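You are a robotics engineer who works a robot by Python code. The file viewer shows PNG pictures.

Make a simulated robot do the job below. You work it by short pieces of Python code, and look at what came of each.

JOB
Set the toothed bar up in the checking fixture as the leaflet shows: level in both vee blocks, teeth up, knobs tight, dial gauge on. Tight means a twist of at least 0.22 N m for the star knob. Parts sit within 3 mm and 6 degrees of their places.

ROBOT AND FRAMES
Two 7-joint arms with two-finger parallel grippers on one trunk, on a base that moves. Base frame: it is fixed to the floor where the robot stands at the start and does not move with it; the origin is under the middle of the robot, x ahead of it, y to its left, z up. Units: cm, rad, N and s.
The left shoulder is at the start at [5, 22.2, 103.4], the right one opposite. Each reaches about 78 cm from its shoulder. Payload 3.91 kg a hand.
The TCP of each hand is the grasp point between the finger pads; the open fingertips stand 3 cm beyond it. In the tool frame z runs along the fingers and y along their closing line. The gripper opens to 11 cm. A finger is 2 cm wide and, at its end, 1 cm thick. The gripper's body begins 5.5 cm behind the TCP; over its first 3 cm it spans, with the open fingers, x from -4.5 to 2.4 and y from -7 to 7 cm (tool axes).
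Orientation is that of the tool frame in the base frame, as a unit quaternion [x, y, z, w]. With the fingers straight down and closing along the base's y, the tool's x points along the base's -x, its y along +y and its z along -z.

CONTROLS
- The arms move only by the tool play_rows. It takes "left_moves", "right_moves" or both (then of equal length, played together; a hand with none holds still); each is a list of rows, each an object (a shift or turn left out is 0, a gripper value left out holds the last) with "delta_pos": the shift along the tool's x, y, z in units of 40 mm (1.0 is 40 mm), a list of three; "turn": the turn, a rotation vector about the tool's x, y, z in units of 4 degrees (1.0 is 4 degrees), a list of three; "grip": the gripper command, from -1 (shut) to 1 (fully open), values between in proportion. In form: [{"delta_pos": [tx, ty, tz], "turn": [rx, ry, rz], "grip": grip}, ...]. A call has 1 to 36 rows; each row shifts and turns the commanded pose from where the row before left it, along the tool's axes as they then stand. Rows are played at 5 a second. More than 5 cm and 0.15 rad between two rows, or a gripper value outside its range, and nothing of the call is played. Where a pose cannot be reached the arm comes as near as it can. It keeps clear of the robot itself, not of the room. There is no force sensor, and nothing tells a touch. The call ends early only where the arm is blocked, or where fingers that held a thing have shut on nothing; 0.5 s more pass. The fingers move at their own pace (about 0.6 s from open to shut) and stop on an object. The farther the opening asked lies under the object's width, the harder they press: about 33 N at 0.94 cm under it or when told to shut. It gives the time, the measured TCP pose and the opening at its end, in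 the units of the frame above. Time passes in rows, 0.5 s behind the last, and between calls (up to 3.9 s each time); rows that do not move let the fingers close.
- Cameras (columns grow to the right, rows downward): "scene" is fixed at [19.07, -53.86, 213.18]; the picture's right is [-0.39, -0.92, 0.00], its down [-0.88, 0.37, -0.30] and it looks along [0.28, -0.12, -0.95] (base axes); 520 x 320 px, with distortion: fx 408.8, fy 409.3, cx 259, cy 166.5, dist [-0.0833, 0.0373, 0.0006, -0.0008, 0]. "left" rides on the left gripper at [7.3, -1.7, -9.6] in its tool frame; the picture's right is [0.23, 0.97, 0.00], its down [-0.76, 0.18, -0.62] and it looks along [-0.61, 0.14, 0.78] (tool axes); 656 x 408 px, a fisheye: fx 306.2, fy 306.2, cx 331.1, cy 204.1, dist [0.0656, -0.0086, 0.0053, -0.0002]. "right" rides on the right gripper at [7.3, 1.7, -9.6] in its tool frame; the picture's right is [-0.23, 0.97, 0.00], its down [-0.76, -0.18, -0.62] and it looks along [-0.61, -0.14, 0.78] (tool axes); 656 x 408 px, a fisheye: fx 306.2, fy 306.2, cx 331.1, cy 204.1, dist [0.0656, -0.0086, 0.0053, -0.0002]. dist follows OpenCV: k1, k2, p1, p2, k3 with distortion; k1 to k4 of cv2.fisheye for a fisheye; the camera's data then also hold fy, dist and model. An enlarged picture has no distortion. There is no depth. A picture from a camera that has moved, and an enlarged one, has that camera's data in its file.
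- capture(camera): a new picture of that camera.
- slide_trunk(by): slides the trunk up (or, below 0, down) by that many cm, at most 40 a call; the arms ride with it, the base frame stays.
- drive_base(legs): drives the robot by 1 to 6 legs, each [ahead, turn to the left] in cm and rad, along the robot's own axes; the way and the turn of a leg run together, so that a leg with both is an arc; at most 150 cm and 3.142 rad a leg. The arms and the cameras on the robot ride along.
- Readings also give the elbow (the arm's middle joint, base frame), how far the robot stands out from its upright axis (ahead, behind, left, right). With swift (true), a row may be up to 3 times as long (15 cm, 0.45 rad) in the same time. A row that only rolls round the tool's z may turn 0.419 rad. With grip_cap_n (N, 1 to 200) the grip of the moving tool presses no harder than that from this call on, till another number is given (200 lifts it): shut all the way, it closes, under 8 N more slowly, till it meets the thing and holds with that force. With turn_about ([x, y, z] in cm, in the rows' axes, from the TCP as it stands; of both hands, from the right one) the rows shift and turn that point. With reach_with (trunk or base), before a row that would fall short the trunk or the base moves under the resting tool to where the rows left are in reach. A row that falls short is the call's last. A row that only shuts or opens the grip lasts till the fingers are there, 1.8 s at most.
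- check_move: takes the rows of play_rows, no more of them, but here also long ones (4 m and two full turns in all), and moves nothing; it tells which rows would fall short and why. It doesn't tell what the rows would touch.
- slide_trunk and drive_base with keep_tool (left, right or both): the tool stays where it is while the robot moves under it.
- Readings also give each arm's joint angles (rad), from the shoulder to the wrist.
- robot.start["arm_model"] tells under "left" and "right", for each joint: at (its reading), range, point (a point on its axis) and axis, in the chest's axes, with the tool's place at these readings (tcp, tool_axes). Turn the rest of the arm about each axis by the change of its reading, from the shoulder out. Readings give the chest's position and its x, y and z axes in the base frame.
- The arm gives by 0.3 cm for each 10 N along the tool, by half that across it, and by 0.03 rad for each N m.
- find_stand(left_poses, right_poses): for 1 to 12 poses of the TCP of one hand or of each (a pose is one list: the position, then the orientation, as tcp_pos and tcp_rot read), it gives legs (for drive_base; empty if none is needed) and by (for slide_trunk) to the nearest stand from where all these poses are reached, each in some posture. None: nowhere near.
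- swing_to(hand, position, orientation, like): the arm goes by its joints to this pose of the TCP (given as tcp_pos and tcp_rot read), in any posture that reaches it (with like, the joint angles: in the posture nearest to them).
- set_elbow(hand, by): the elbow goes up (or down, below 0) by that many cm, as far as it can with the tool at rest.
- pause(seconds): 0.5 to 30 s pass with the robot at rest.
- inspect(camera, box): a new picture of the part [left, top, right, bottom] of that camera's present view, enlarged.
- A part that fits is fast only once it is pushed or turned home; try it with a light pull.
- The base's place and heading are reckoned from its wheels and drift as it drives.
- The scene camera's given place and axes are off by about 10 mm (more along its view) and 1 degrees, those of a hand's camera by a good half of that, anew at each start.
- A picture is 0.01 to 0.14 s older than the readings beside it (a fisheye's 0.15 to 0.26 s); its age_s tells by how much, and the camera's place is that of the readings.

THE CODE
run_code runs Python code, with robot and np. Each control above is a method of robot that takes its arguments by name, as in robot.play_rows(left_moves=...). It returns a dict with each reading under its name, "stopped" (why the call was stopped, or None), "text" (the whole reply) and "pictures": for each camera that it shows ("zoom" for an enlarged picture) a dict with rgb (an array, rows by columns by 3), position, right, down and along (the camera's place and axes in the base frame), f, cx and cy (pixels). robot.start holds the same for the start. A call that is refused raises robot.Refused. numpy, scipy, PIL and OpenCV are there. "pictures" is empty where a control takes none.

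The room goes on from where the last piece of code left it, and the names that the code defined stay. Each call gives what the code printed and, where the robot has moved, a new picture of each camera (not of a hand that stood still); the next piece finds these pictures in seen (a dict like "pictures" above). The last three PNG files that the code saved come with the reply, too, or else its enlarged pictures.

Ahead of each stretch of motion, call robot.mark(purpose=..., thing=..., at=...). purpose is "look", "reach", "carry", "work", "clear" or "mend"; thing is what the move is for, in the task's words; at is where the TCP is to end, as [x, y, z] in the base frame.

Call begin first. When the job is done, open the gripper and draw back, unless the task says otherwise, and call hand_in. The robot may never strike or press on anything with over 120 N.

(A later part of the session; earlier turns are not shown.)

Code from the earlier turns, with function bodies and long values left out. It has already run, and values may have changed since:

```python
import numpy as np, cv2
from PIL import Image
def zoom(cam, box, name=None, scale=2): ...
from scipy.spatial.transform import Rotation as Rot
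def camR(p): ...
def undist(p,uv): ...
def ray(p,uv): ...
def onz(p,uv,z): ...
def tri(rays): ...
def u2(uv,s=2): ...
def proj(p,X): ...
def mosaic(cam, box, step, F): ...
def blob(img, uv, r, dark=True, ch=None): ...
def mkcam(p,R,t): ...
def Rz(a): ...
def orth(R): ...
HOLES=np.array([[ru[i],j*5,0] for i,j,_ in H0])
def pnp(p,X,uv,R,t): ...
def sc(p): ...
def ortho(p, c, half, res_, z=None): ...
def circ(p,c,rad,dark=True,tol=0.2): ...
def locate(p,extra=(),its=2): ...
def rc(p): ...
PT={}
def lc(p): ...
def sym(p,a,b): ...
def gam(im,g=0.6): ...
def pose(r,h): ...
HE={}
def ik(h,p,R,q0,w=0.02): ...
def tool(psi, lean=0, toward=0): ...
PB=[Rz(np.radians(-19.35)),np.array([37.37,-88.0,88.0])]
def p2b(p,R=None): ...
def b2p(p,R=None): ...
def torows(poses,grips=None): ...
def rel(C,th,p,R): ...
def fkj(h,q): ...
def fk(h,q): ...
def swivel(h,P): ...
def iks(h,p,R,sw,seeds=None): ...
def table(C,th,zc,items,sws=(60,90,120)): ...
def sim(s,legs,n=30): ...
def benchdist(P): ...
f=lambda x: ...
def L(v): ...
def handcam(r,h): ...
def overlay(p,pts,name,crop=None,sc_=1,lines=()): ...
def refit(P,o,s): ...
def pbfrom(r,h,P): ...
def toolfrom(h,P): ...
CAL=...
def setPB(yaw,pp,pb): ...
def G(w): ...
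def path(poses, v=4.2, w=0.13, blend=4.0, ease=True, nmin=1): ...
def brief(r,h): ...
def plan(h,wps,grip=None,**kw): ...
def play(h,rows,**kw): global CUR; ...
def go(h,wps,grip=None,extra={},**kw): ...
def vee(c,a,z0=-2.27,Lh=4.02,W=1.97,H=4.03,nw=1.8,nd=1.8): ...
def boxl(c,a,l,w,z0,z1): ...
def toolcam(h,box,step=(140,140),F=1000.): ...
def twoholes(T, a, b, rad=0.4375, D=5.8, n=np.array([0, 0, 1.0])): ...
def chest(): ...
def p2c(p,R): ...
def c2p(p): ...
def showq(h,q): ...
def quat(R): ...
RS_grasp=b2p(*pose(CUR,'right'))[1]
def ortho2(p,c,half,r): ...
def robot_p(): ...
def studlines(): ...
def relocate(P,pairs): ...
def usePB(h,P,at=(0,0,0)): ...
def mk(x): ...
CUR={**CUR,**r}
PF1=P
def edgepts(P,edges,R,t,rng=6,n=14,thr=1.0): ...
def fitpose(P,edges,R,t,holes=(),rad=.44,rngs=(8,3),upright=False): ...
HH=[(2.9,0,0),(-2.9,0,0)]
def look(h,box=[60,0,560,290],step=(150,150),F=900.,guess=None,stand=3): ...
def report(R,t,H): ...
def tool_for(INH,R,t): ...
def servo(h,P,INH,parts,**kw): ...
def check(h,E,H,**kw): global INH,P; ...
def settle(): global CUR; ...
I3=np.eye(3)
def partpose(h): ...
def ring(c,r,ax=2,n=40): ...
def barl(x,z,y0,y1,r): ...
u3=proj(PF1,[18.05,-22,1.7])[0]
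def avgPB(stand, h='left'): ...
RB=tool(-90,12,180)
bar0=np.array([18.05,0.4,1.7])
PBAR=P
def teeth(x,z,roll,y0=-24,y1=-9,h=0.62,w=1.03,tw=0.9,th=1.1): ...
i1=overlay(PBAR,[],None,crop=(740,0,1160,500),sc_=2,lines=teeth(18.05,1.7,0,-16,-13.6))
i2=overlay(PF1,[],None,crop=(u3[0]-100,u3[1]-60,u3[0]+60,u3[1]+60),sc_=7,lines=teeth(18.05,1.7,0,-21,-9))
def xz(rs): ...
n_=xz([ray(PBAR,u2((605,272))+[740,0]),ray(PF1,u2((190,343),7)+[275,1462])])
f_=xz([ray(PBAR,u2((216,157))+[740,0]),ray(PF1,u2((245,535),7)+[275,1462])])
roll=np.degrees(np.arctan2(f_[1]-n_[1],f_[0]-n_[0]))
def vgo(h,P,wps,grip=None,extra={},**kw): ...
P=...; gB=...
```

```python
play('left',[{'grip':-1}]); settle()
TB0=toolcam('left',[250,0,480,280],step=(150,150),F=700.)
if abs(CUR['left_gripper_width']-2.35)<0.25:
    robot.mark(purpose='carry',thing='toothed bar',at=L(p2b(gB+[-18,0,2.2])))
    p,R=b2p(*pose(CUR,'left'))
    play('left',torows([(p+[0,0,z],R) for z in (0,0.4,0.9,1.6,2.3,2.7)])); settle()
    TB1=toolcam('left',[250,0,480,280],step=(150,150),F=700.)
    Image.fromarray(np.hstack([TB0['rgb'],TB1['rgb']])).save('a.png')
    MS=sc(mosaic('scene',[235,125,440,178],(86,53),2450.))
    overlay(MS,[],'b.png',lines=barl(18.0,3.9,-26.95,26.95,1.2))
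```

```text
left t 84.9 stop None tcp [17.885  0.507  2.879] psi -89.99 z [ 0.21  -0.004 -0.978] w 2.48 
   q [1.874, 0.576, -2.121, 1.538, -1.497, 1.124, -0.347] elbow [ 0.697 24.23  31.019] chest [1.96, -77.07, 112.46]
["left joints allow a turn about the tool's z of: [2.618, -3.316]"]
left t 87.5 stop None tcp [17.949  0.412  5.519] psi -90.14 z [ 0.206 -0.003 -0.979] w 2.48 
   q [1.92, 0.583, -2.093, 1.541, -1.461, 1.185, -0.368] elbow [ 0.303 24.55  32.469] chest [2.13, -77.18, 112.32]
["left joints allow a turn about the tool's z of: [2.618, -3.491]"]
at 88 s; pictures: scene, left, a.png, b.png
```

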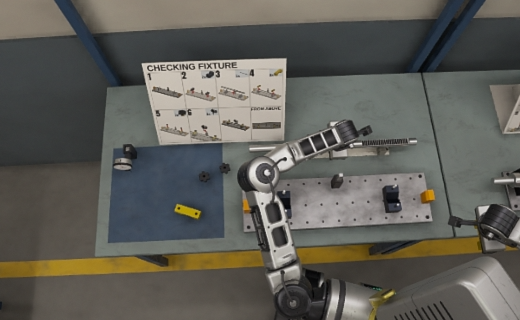

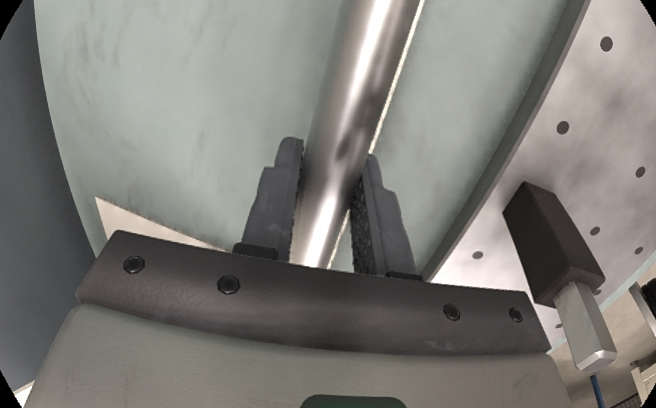

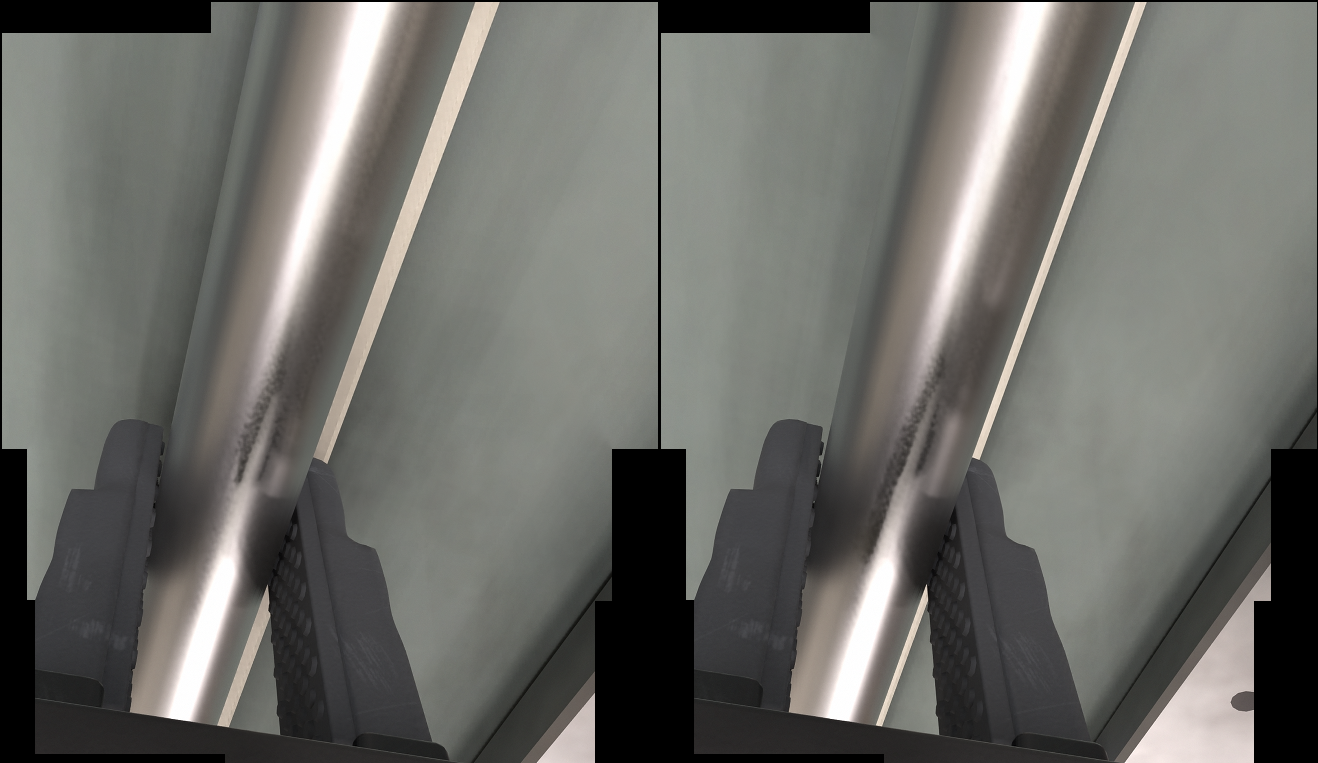

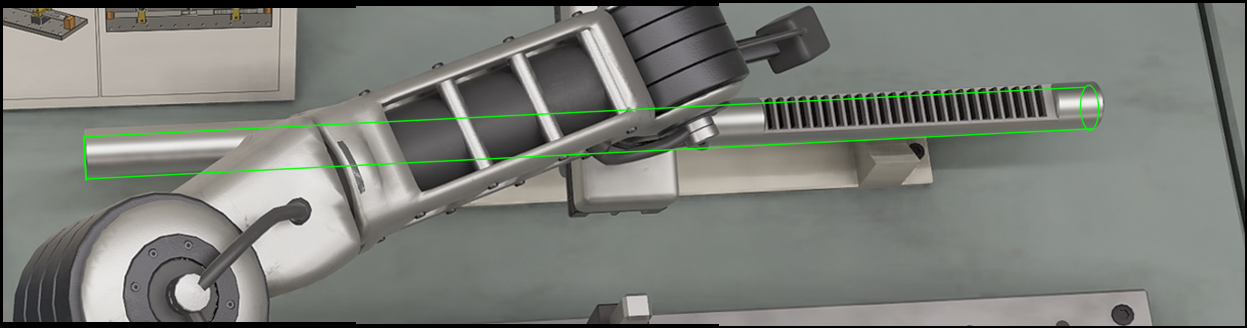

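```python
def bt(x,z,y=0.42): return np.array([x,y,z])-1.2*RB[:,2],RB
go('left',[bt(17.5,14.5),bt(0,14.5),bt(0,7.2)],v=2.4,blend=3); settle()
P=look('left',box=[60,0,600,300])
TB2=toolcam('left',[250,0,480,280],step=(150,150),F=700.)
p,R=toolfrom('left',P); c=p+1.2*R[:,2]; print(c,R[:,0],np.degrees(np.arcsin(R[0,2])))
overlay(P,HOLES,'a.png',sc_=0.5,lines=[np.array([[s*1.25,y,c[2]] for y in (-8,8)]) for s in (-1,1)]);
za=sc(zoom('scene',[225,178,311,231])); zb=sc(zoom('scene',[365,170,451,223]))
Image.fromarray(np.vstack([overlay(z_,[],None,sc_=2.2,lines=barl(0,c[2],-27,27,1.25)) for z_ in (za,zb)])).save('b.png')
```

```text
left t 91.8 stop None tcp [-0.285  0.419  8.329] psi -89.67 z [ 0.213 -0.003 -0.977] w 2.48 
   q [2.142, 0.651, -2.077, 2.248, -1.515, 1.241, 0.241] elbow [-2.375 27.287 37.169] chest [2.17, -77.23, 112.47]
["left joints allow a turn about the tool's z of: [3.142, -2.793]"]
   rows 17 err [-0.035 -0.001 -0.044] [-0.234 -0.293  0.331]
plate holes 6 rms 0.1 tcp seen [-0.451  0.282  8.396] minus read [-0.179 -0.131  0.017] [ 0.235  0.047 -0.102]
[-0.197  0.283  7.224] [ 0.004 -1.    -0.   ] 12.24598962304995
at 92 s; pictures: scene, left, a.png, b.png
```

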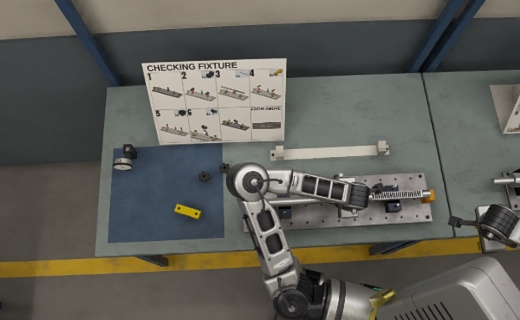

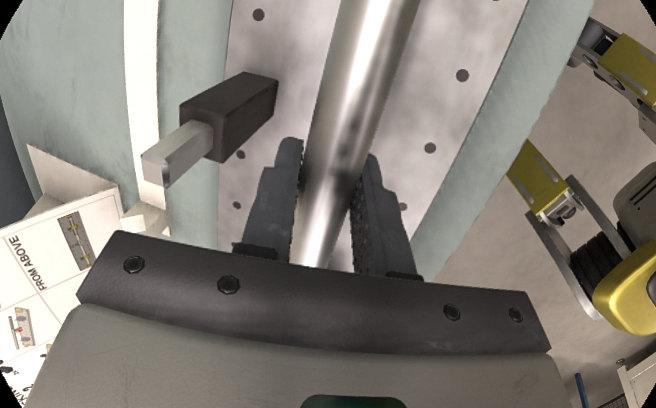

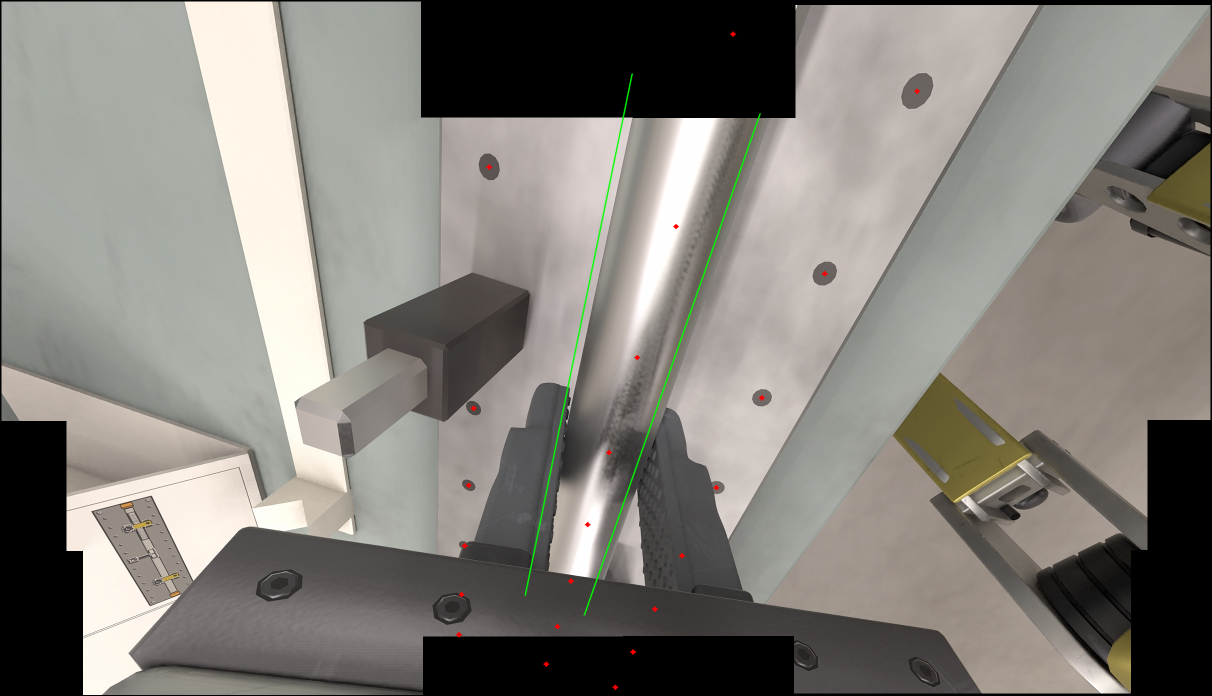

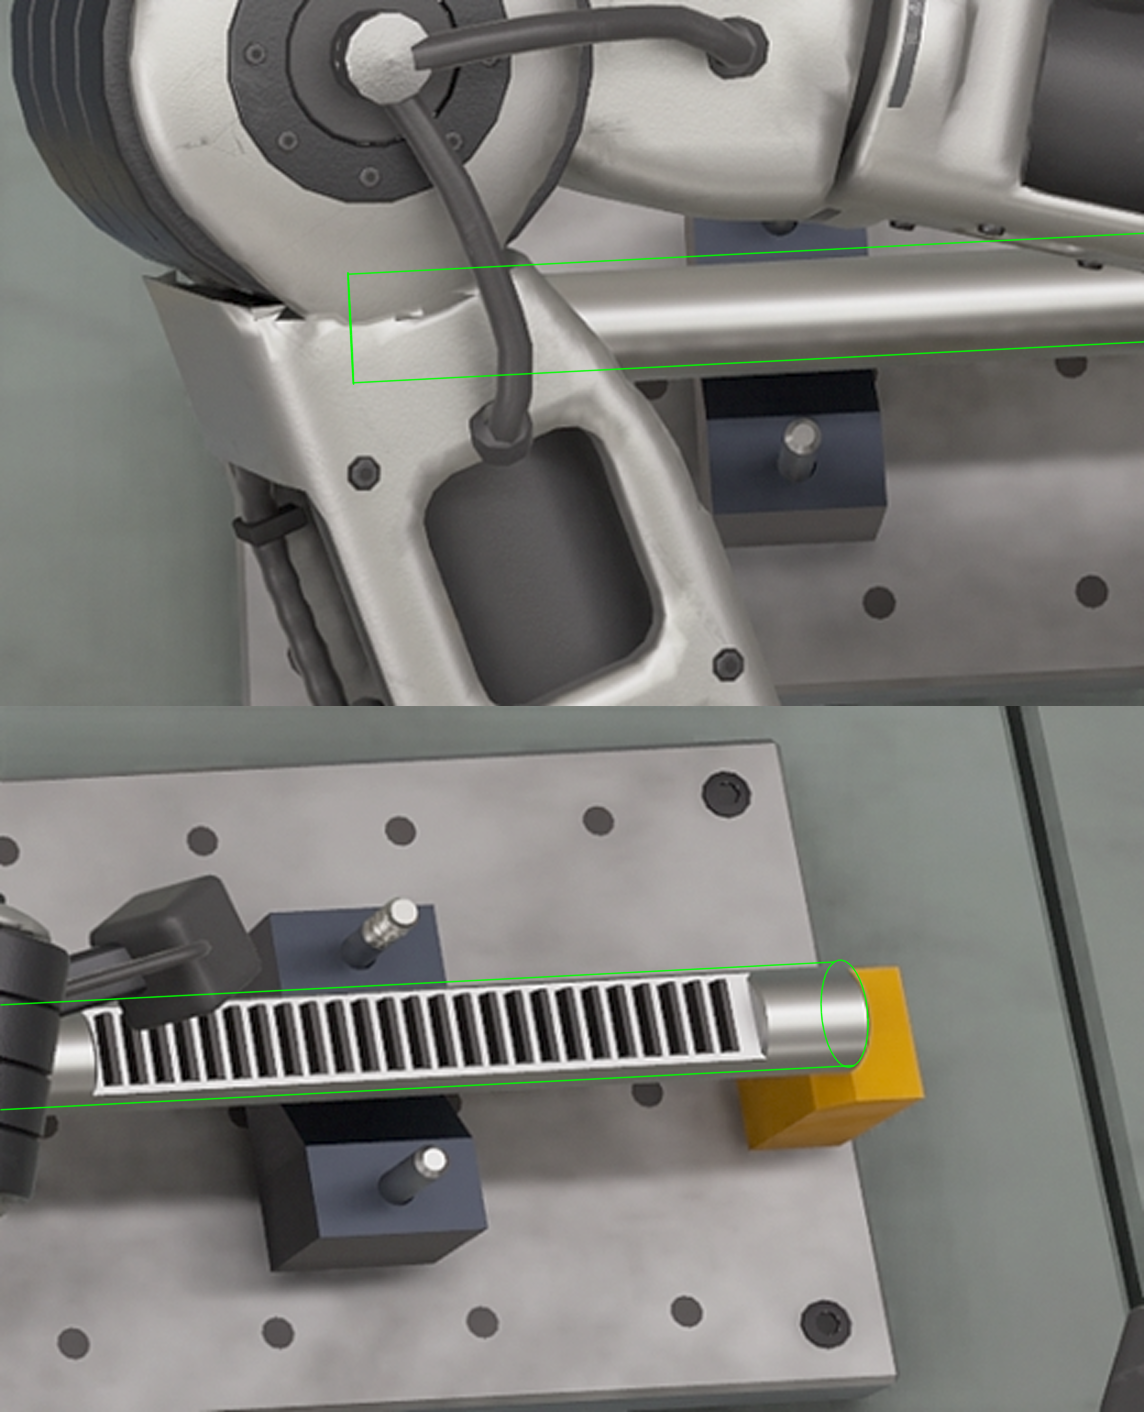

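```python
PPOST=P
RB2=tool(-90,11.6,180)
def bt2(z): return np.array([0,0.35,z])-1.2*RB2[:,2],RB2
play('left',torows([toolfrom('left',P)]+[bt2(z) for z in (6.9,6.4,5.8,5.2,4.7,4.3,4.0,3.85)])); settle()
P=look('left',box=[60,0,600,300]); p,R=toolfrom('left',P); c=p+1.2*R[:,2]; print(c,R[:,0],np.degrees(np.arcsin(R[0,2])))
za=sc(zoom('scene',[225,178,311,231])); zb=sc(zoom('scene',[365,170,451,223]))
Image.fromarray(np.vstack([overlay(z_,[],None,sc_=2.2,lines=barl(0,3.97,-27,27,1.25)) for z_ in (za,zb)])).save('b.png')
```

```text
left t 94.4 stop None tcp [0.006 0.338 5.269] psi -90.00 z [ 0.202 -0.005 -0.979] w 2.48 
   q [2.065, 0.641, -2.126, 2.241, -1.613, 1.187, 0.271] elbow [-1.102 26.957 35.179] chest [2.15, -77.23, 112.48]
["left joints allow a turn about the tool's z of: [3.142, -2.618]"]
plate holes 5 rms 0.06 tcp seen [-0.204  0.341  5.106] minus read [-0.207 -0.007 -0.164] [ 0.159  0.037 -0.036]
[0.038 0.338 3.93 ] [-0.001 -1.     0.003] 11.613847604226288
at 95 s; pictures: scene, left, b.png
```

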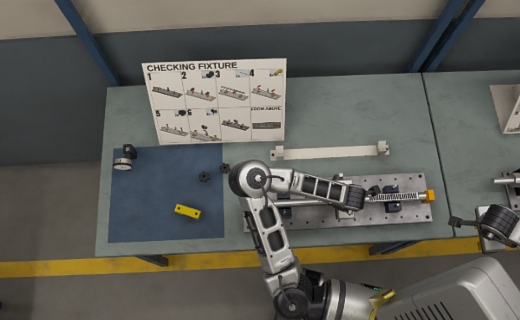

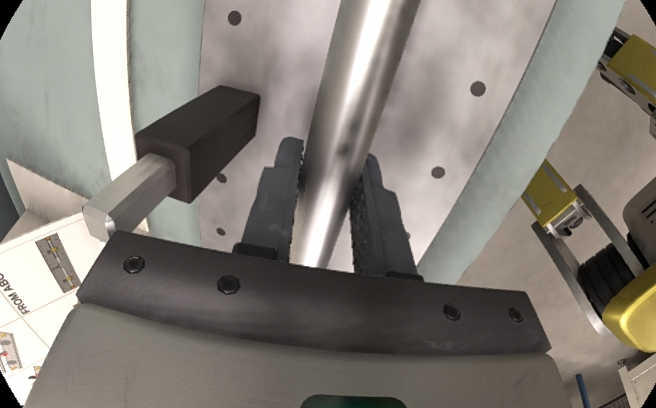

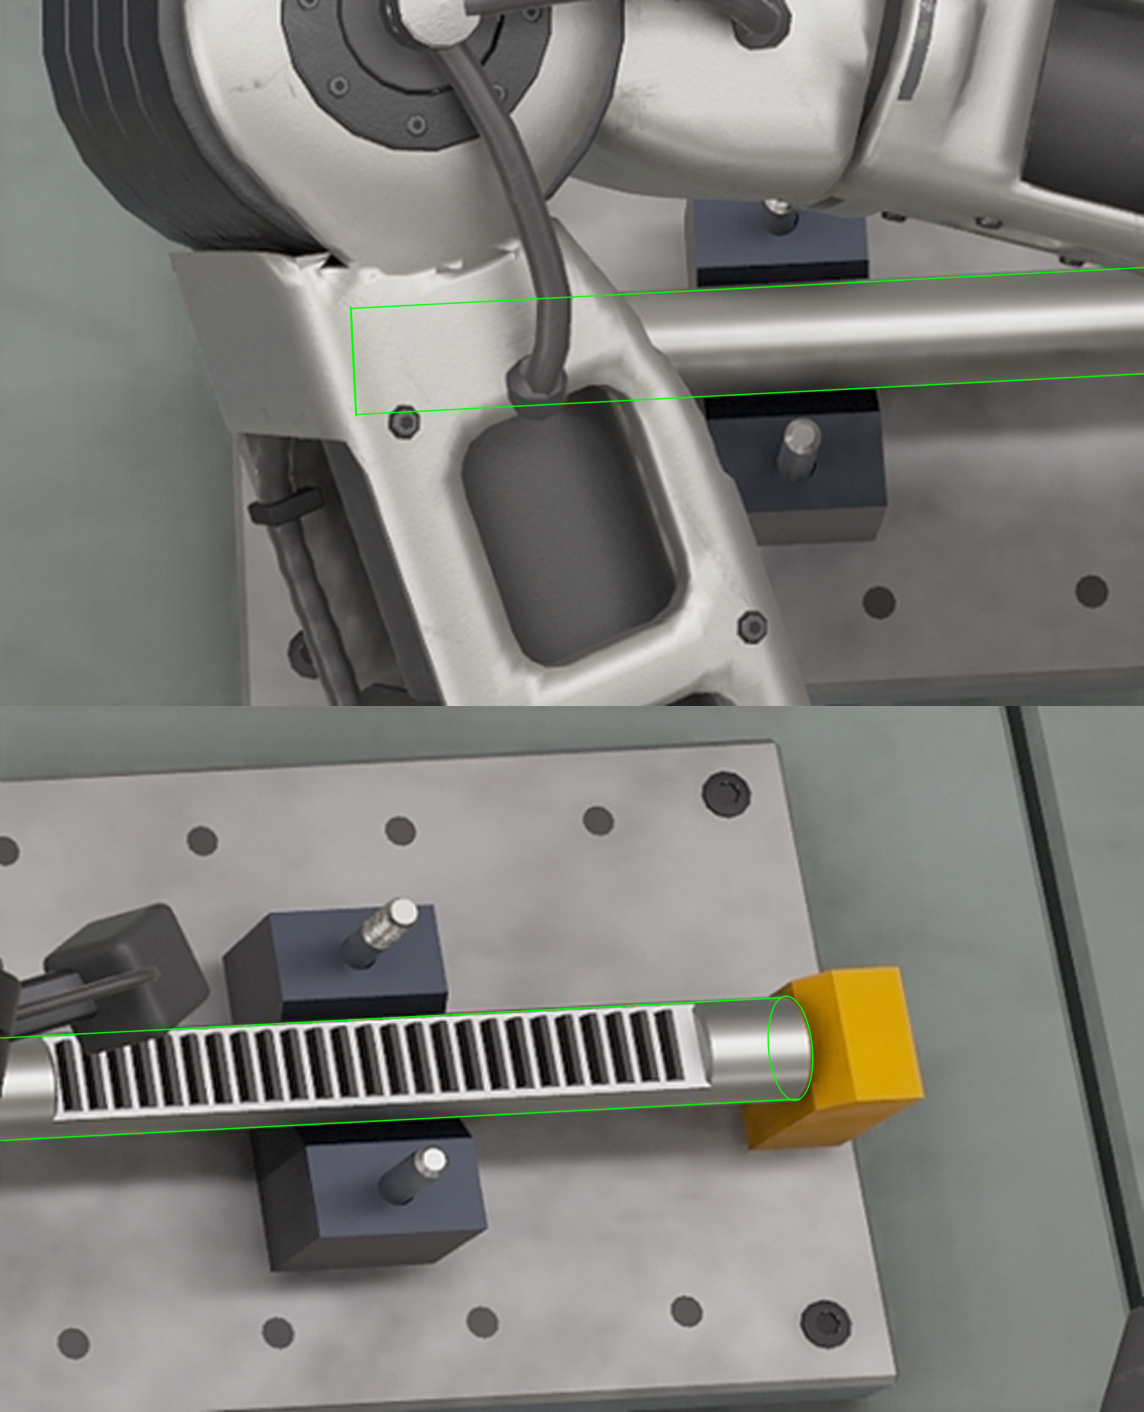

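```python
def SE(H=2.3,nw=1.75,nd=1.25):
    return [((-4,1.2,0),(4,1.2,0)),((-4,-1.2,0),(4,-1.2,0)),((-4,1.2,-H),(-nw,1.2,-H)),((4,1.2,-H),(nw,1.2,-H)),((4,1.2,0),(4,1.2,-H)),((-4,1.2,0),(-4,1.2,-H)),((4,1.2,0),(4,-1.2,0)),((-4,1.2,0),(-4,-1.2,0))]
T=toolcam('right',[200,90,480,240])
INR=(RS_grasp.T@Rz(np.radians(5.2)),RS_grasp.T@(np.array([40.04,61.27,-0.046])-[39.95,61.98,1.22]))
for H in (2.25,2.3,2.35,2.4):
    I_=fitpose(T,SE(H),*INR,HH,rngs=(12,5,3)); print(H,I_[1],np.degrees(Rot.from_matrix(I_[0]@INR[0].T).as_rotvec()))
INR=fitpose(T,SE(2.3),*INR,HH,rngs=(12,5,3))
overlay(T,[],'a.png',lines=[np.array(e)@INR[0].T+INR[1] for e in SE()]+[np.array([(1.75,1.2,-2.3),(1.75,1.2,-1.05),(-1.75,1.2,-1.05),(-1.75,1.2,-2.3)])@INR[0].T+INR[1]]);
avgPB(3)
SA=(PT['strapA_h1']+PT['strapA_h2'])/2; aA=np.degrees(np.arctan2(*(PT['strapA_h2']-PT['strapA_h1'])[1::-1])); print(SA,aA)
p,R=b2p(*pose(CUR,'left'))
wl=[(p-9*R[:,2],R),([SA[0],SA[1]-3,13],tool(aA-90-3)),([SA[0],SA[1],6],tool(aA-90))]
rowsL=plan('left',wl,v=4,blend=3); print(len(rowsL),robot.check_move(left_moves=rowsL+[{'delta_pos':[0,0,1.2]}])['text'])
```

```text
fit n 112 holes 2 med 0.46
2.25 [-0.216 -0.022  1.385] [-0.102  0.302 -0.099]
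fit n 112 holes 2 med 0.24
2.3 [-0.23  -0.017  1.391] [ 0.183 -0.07   0.237]
fit n 112 holes 2 med 0.57
2.35 [-0.254 -0.004  1.403] [ 0.627 -0.964  0.411]
fit n 86 holes 2 med 0.18
2.4 [-0.228 -0.017  1.39 ] [0.162 0.027 0.227]
fit n 112 holes 2 med 0.24
[-18.77 -18.9  -18.57 -18.55 -18.67 -18.68 -18.68 -18.59 -18.65] [ 39.435 -87.838  88.01 ] [array([-0.08, -0.07,  0.01]), array([-0.05, -0.04, -0.01]), array([0.15, 0.02, 0.03]), array([-0.03, -0.09, -0.06]), array([-0.08,  0.03, -0.06]), array([-0.23, -0.03, -0.02]), array([0.04, 0.09, 0.01]), array([ 0.13,  0.1 , -0.04]), array([ 0.15, -0.02,  0.14])]
[ 0.1   47.267  0.036] 69.6039590103576
17 every row is in reach
at 95 s; pictures: scene, a.png
```

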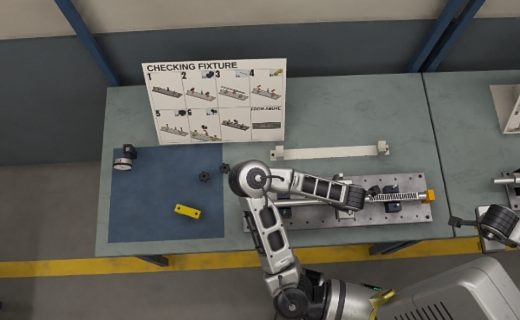

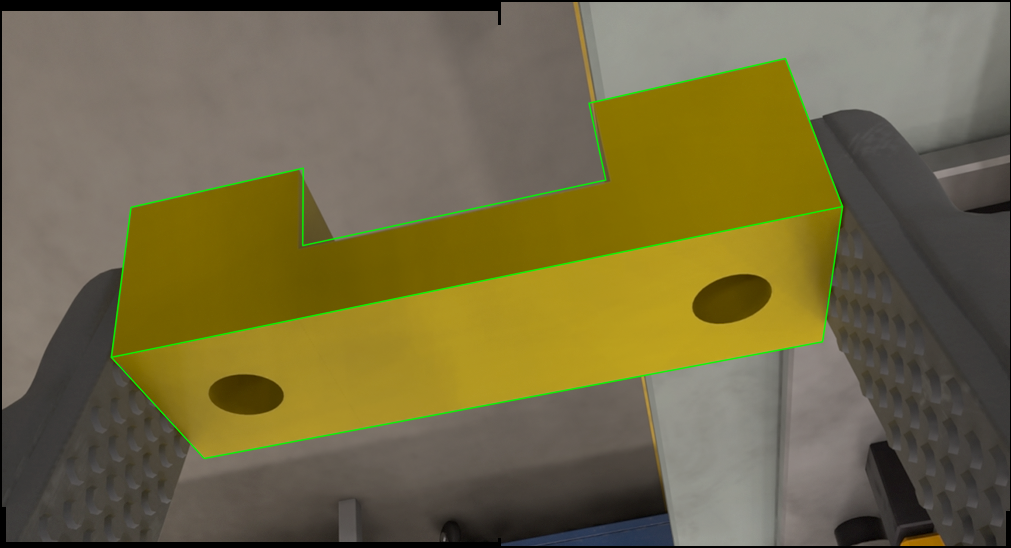

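```python
def both(rl,rr):
    global CUR
    n=max(len(rl),len(rr)); rl=rl+[{}]*(n-len(rl)); rr=rr+[{}]*(n-len(rr))
    c=robot.check_move(left_moves=rl,right_moves=rr)['text']
    if 'every row is in reach' not in c: print('NOT MOVED',c); return None
    r=robot.play_rows(left_moves=rl,right_moves=rr); CUR={**CUR,**r}; brief(CUR,'left'); brief(CUR,'right'); return r
HS=2.29; SEg=SE(HS,1.8)+[((-1.8,1.2,-1.02),(1.8,1.2,-1.02))]
INR=fitpose(T,SEg[:-1],*INR,HH)
for i,r_ in enumerate(rowsL): r_['grip']=G(4.4) if i<8 else G(10.2)
rowsR=[{}]*8+plan('right',[tool_for(INR,I3,[-0.5,-17.5,13.5]),tool_for(INR,I3,[0,-17,10.7])],v=3.6,blend=2.5)
c=robot.check_move(left_moves=rowsL+[{}]*max(0,len(rowsR)-len(rowsL)),right_moves=rowsR+[{}]*max(0,len(rowsL)-len(rowsR)))['text']; print(c)
if 'every row' in c:
    robot.mark(purpose='clear',thing='toothed bar',at=L(p2b(wl[0][0])))
    play('left',[{'grip':G(4.4)}])
    robot.mark(purpose='carry',thing='yellow clamp strap',at=L(p2b(tool_for(INR,I3,[0,-17,6.3])[0])))
    both(rowsL,rowsR); settle()
    INH=INR; check('right',SEg[:-1],HS,box=[0,0,656,300])
```

```text
fit n 112 holes 2 med 0.07
every row is in reach
left t 96.2 stop None tcp [-0.148  0.391  5.04 ] psi -90.01 z [ 0.202 -0.005 -0.979] w 4.38 
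   q [2.059, 0.641, -2.128, 2.236, -1.618, 1.185, 0.269] elbow [-1.351 26.532 35.05 ] chest [2.03, -77.04, 112.44]
["left joints allow a turn about the tool's z of: [3.142, -2.618]"]
left t 100.1 stop None tcp [ 0.046 47.387  5.8  ] psi -20.59 z [-0.002 -0.002 -1.   ] w 10.24 
   q [1.709, 1.984, -1.642, 1.759, -1.614, 1.637, -0.283] elbow [-29.093  47.62   22.98 ] chest [2.0, -77.19, 112.54]
["left joints allow a turn about the tool's z of: [2.618, -3.142]", "right joints allow a turn about the tool's z of: [3.84, -2.443]"]
right t 100.1 stop None tcp [ -0.021 -16.255  11.96 ] psi 90.11 z [ 0.005 -0.348 -0.938] w 7.97 
   q [2.073, 0.072, -1.969, 1.609, -1.232, 1.546, -0.497] elbow [-15.93  -32.556  38.13 ] chest [2.0, -77.19, 112.54]
["left joints allow a turn about the tool's z of: [2.618, -3.142]", "right joints allow a turn about the tool's z of: [3.84, -2.443]"]
plate holes 6 rms 0.11 tcp seen [ -0.075 -16.237  11.919] minus read [-0.038  0.034 -0.07 ] [ 0.048  0.037 -0.068]
fit n 112 holes 2 med 0.21
slip [-0.003 -0.001  0.002] [ 0.01   0.01  -0.014]
part top [ -0.088 -16.934  10.695] up [-0.003  0.003  1.   ] yaw 0.17 hole bottoms [  2.818 -16.932   8.413] [ -2.982 -16.948   8.398]
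at 101 s; pictures: scene, right, left, a.png
```

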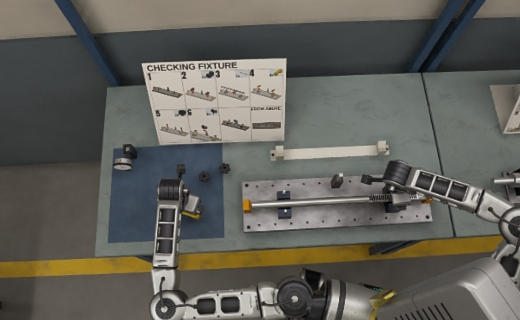

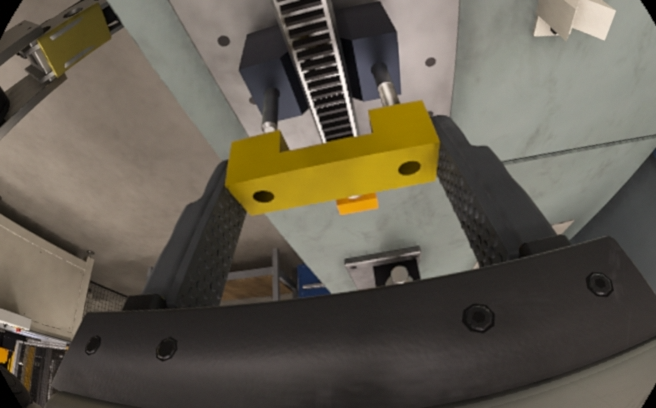

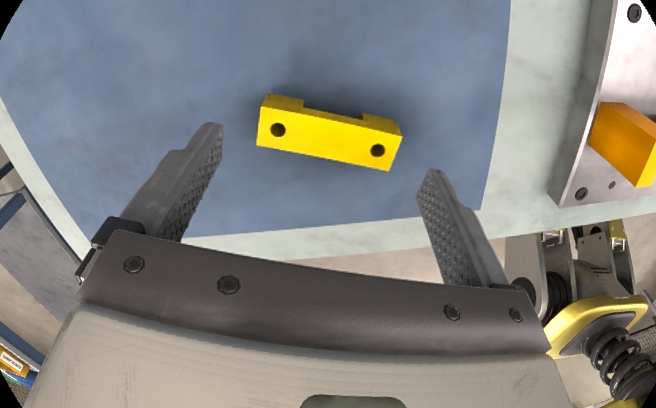

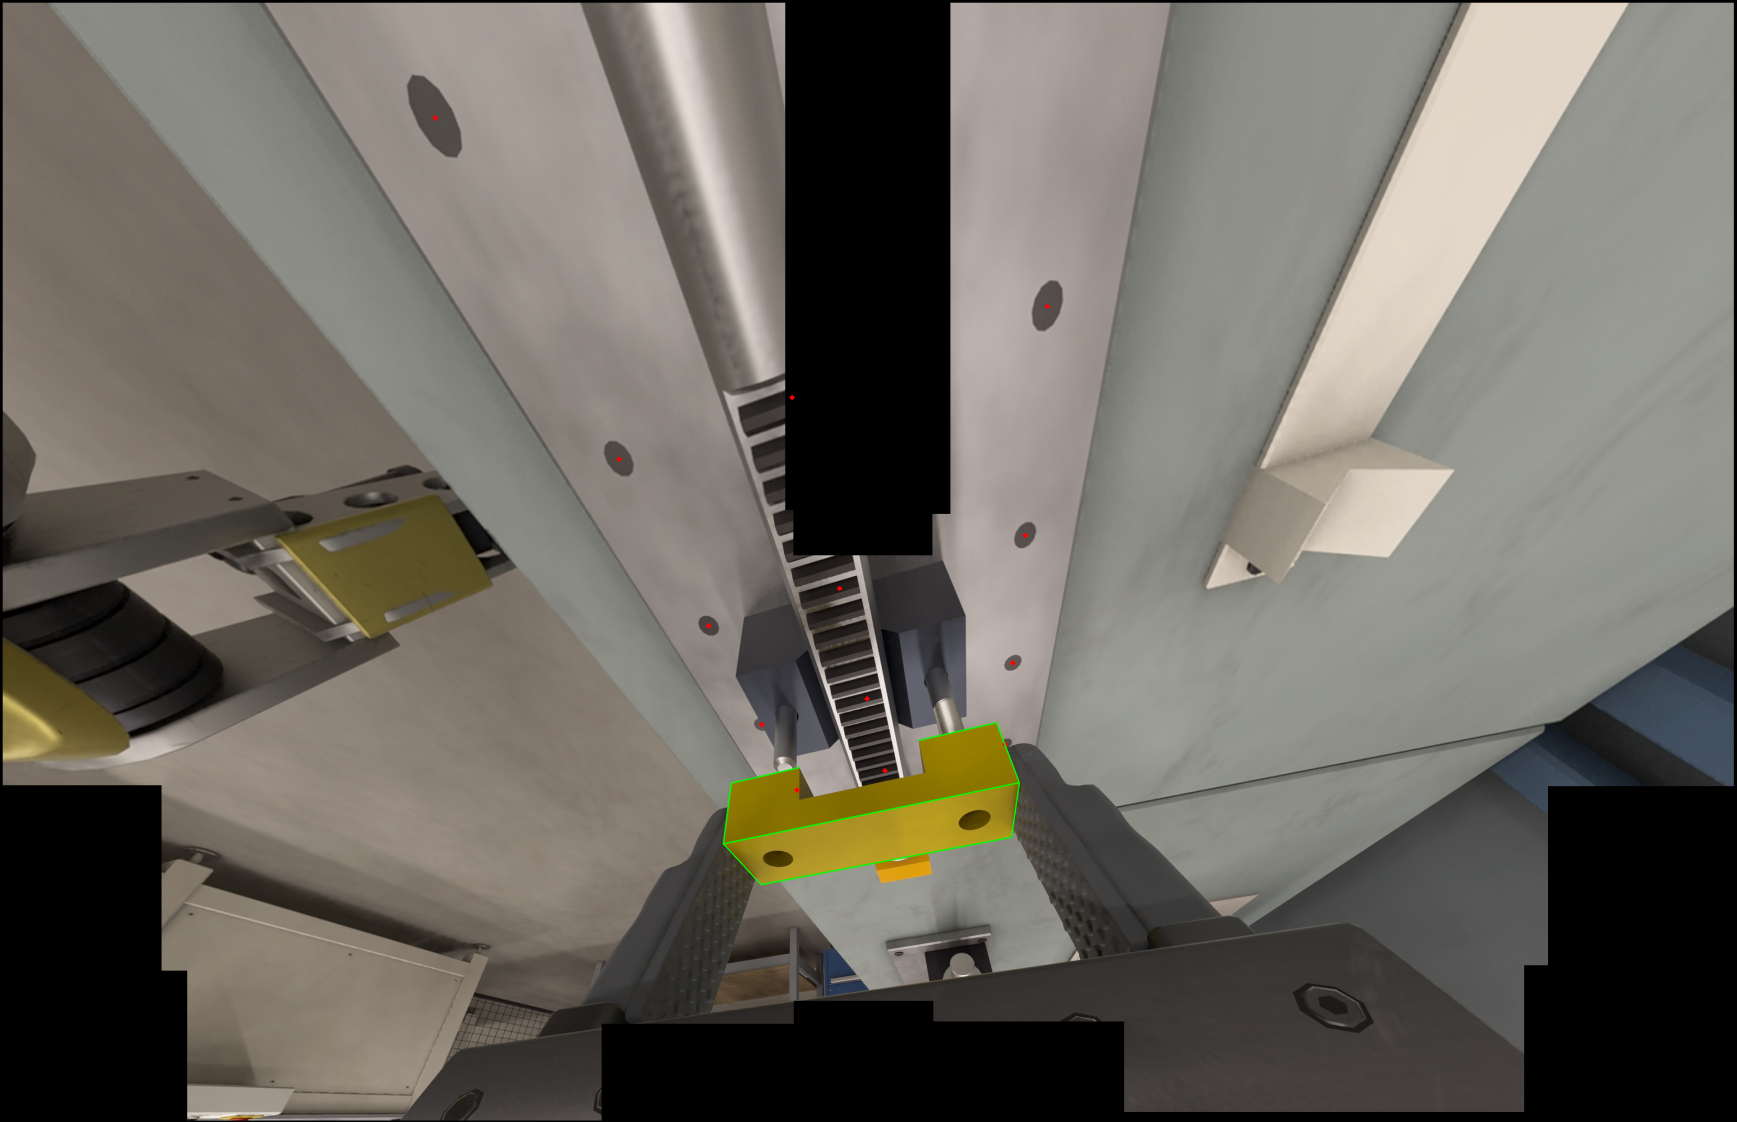

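```python
M=mosaic('left',[220,60,440,200],(120,120),1200.); PA=mkcam(M,*handcam(CUR,'left'))
ha=twoholes(PA,PT['strapA_h2'],PT['strapA_h1']); c=(ha[0]+ha[1])/2; a_=np.degrees(np.arctan2(*(ha[0]-ha[1])[1::-1]))
rowsL=plan('left',[([c[0],c[1],c[2]+1.15],tool(a_-90))],v=1.3)
rowsR=torows([toolfrom('right',P)]+[tool_for(INH,I3,[0,-17,HS+z]) for z in (8.2,7.9,7.55,7.15,6.75,6.35)])
both(rowsL,rowsR); settle()
check('right',SEg[:-1],HS,box=[0,0,656,300])
```

```text
holes [ 0.874 49.998  0.094] [-1.13  44.555  0.094] centre [-0.128 47.277  0.094] ang 69.79 dia 0.88 0.878
left t 102.0 stop None tcp [ 0.018 47.314  1.17 ] psi -20.23 z [-0.002  0.    -1.   ] w 10.24 
   q [1.663, 1.984, -1.765, 1.756, -1.628, 1.473, -0.271] elbow [-28.785  47.46   23.   ] chest [2.02, -77.2, 112.54]
["left joints allow a turn about the tool's z of: [2.618, -3.142]", "right joints allow a turn about the tool's z of: [3.84, -2.443]"]
right t 102.0 stop None tcp [ -0.04  -16.451   9.89 ] psi 90.12 z [ 0.004 -0.347 -0.938] w 7.97 
   q [2.039, 0.065, -1.993, 1.616, -1.264, 1.513, -0.478] elbow [-15.11  -32.575  37.08 ] chest [2.02, -77.2, 112.54]
["left joints allow a turn about the tool's z of: [2.618, -3.142]", "right joints allow a turn about the tool's z of: [3.84, -2.443]"]
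plate holes 6 rms 0.12 tcp seen [ -0.001 -16.27    9.876] minus read [ 0.042  0.171 -0.044] [-0.04  -0.018 -0.043]
fit n 112 holes 2 med 0.24
slip [ 0.001 -0.     0.   ] [-0.006  0.05  -0.009]
part top [ -0.015 -16.967   8.651] up [-0.002  0.002  1.   ] yaw 0.19 hole bottoms [  2.89  -16.963   6.367] [ -2.91  -16.982   6.356]
at 103 s; pictures: scene, right, left, a.png
```

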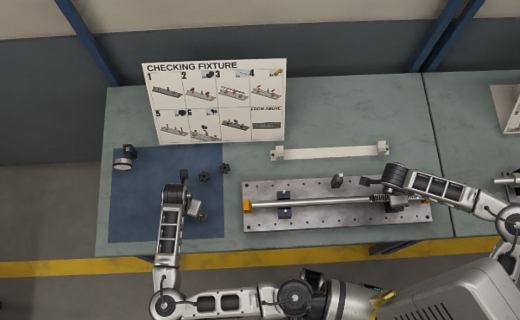

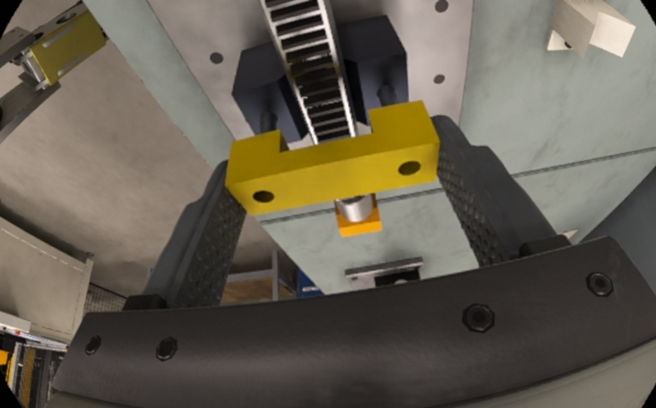

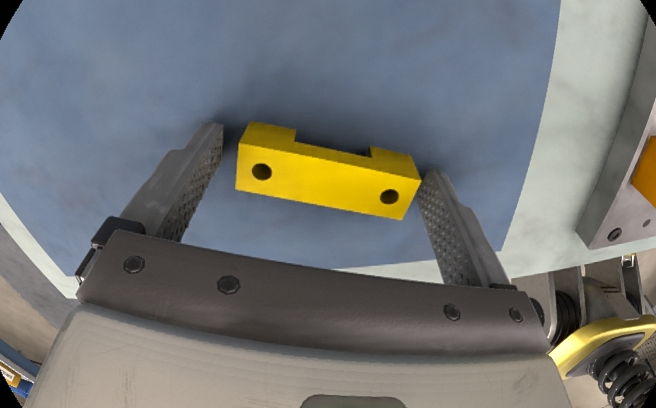

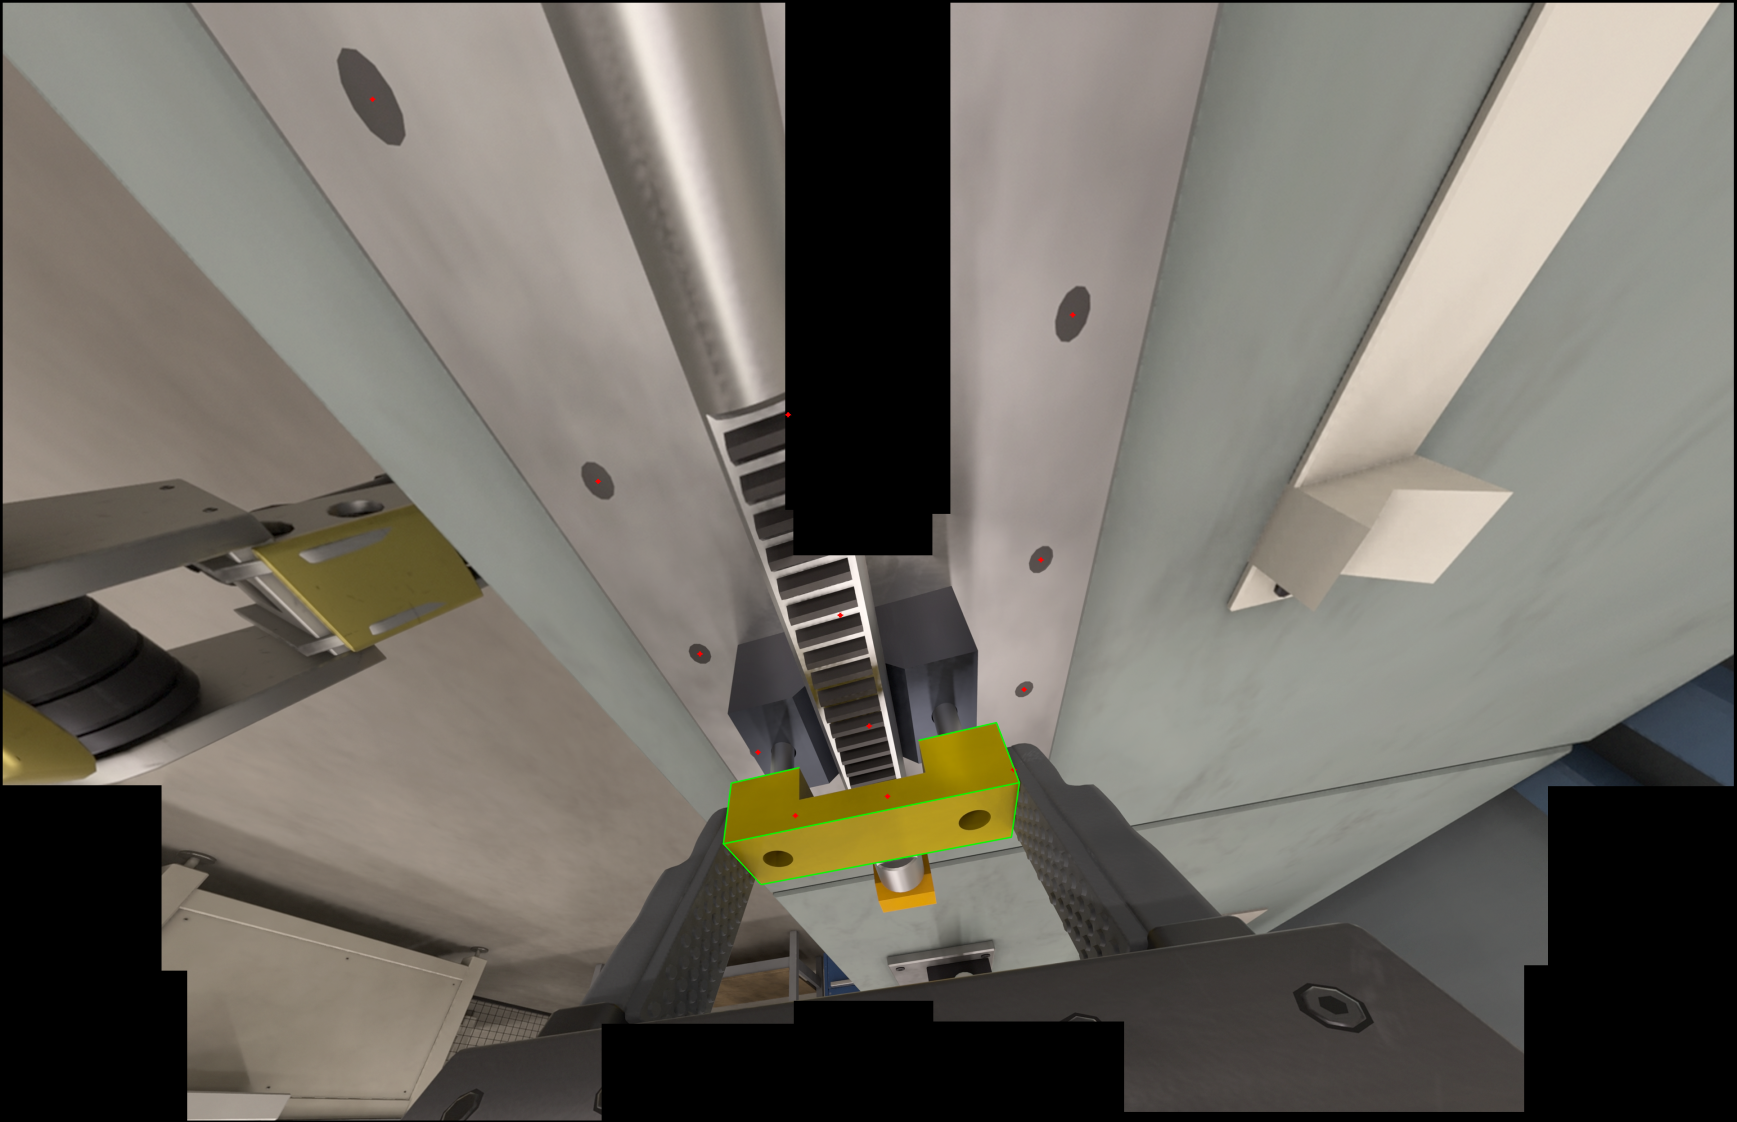

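```python
rowsR=torows([toolfrom('right',P)]+[tool_for(INH,I3,[0,-17,HS+z]) for z in (5.9,5.2,4.55,4.1,3.82)])
both([{'grip':-1}]*5,rowsR); settle()
check('right',SEg[:-1],HS,box=[0,0,656,300])
TL=toolcam('left',[210,90,450,250])
Q=tool(90); INL=fitpose(TL,SEg[:-1],Q.T,np.array([0.1,0,1.1]),HH,rngs=(20,10,5,3)); print(INL[1],np.degrees(Rot.from_matrix(INL[0]@Q).as_rotvec()))
overlay(TL,[],'b.png',lines=[np.array(e)@INL[0].T+INL[1] for e in SEg]);
```

```text
left t 103.7 stop None tcp [ 0.005 47.32   1.16 ] psi -20.23 z [-0.002  0.    -1.   ] w 7.95 
   q [1.663, 1.983, -1.765, 1.754, -1.628, 1.471, -0.272] elbow [-28.785  47.46   23.   ] chest [1.99, -77.18, 112.55]
["left joints allow a turn about the tool's z of: [2.618, -3.142]", "right joints allow a turn about the tool's z of: [3.84, -2.443]"]
right t 103.7 stop None tcp [ -0.001 -16.501   7.52 ] psi 89.83 z [-0.001 -0.342 -0.94 ] w 7.97 
   q [1.993, 0.054, -2.019, 1.618, -1.297, 1.477, -0.457] elbow [-14.452 -32.711  35.68 ] chest [1.99, -77.18, 112.55]
["left joints allow a turn about the tool's z of: [2.618, -3.142]", "right joints allow a turn about the tool's z of: [3.84, -2.443]"]
plate holes 6 rms 0.14 tcp seen [  0.03  -16.265   7.488] minus read [ 0.022  0.233 -0.032] [ 0.018 -0.112  0.069]
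fit n 112 holes 0 med 0.23
slip [-0.001  0.002  0.001] [ 0.066 -0.05   0.032]
part top [  0.011 -16.96    6.262] up [ 0.002 -0.     1.   ] yaw -0.13 hole bottoms [  2.906 -16.966   3.965] [ -2.894 -16.953   3.978]
fit n 112 holes 2 med 0.27
[-0.018  0.025  1.142] [ 0.016 -0.063  0.07 ]
at 104 s; pictures: scene, right, left, a.png, b.png
```

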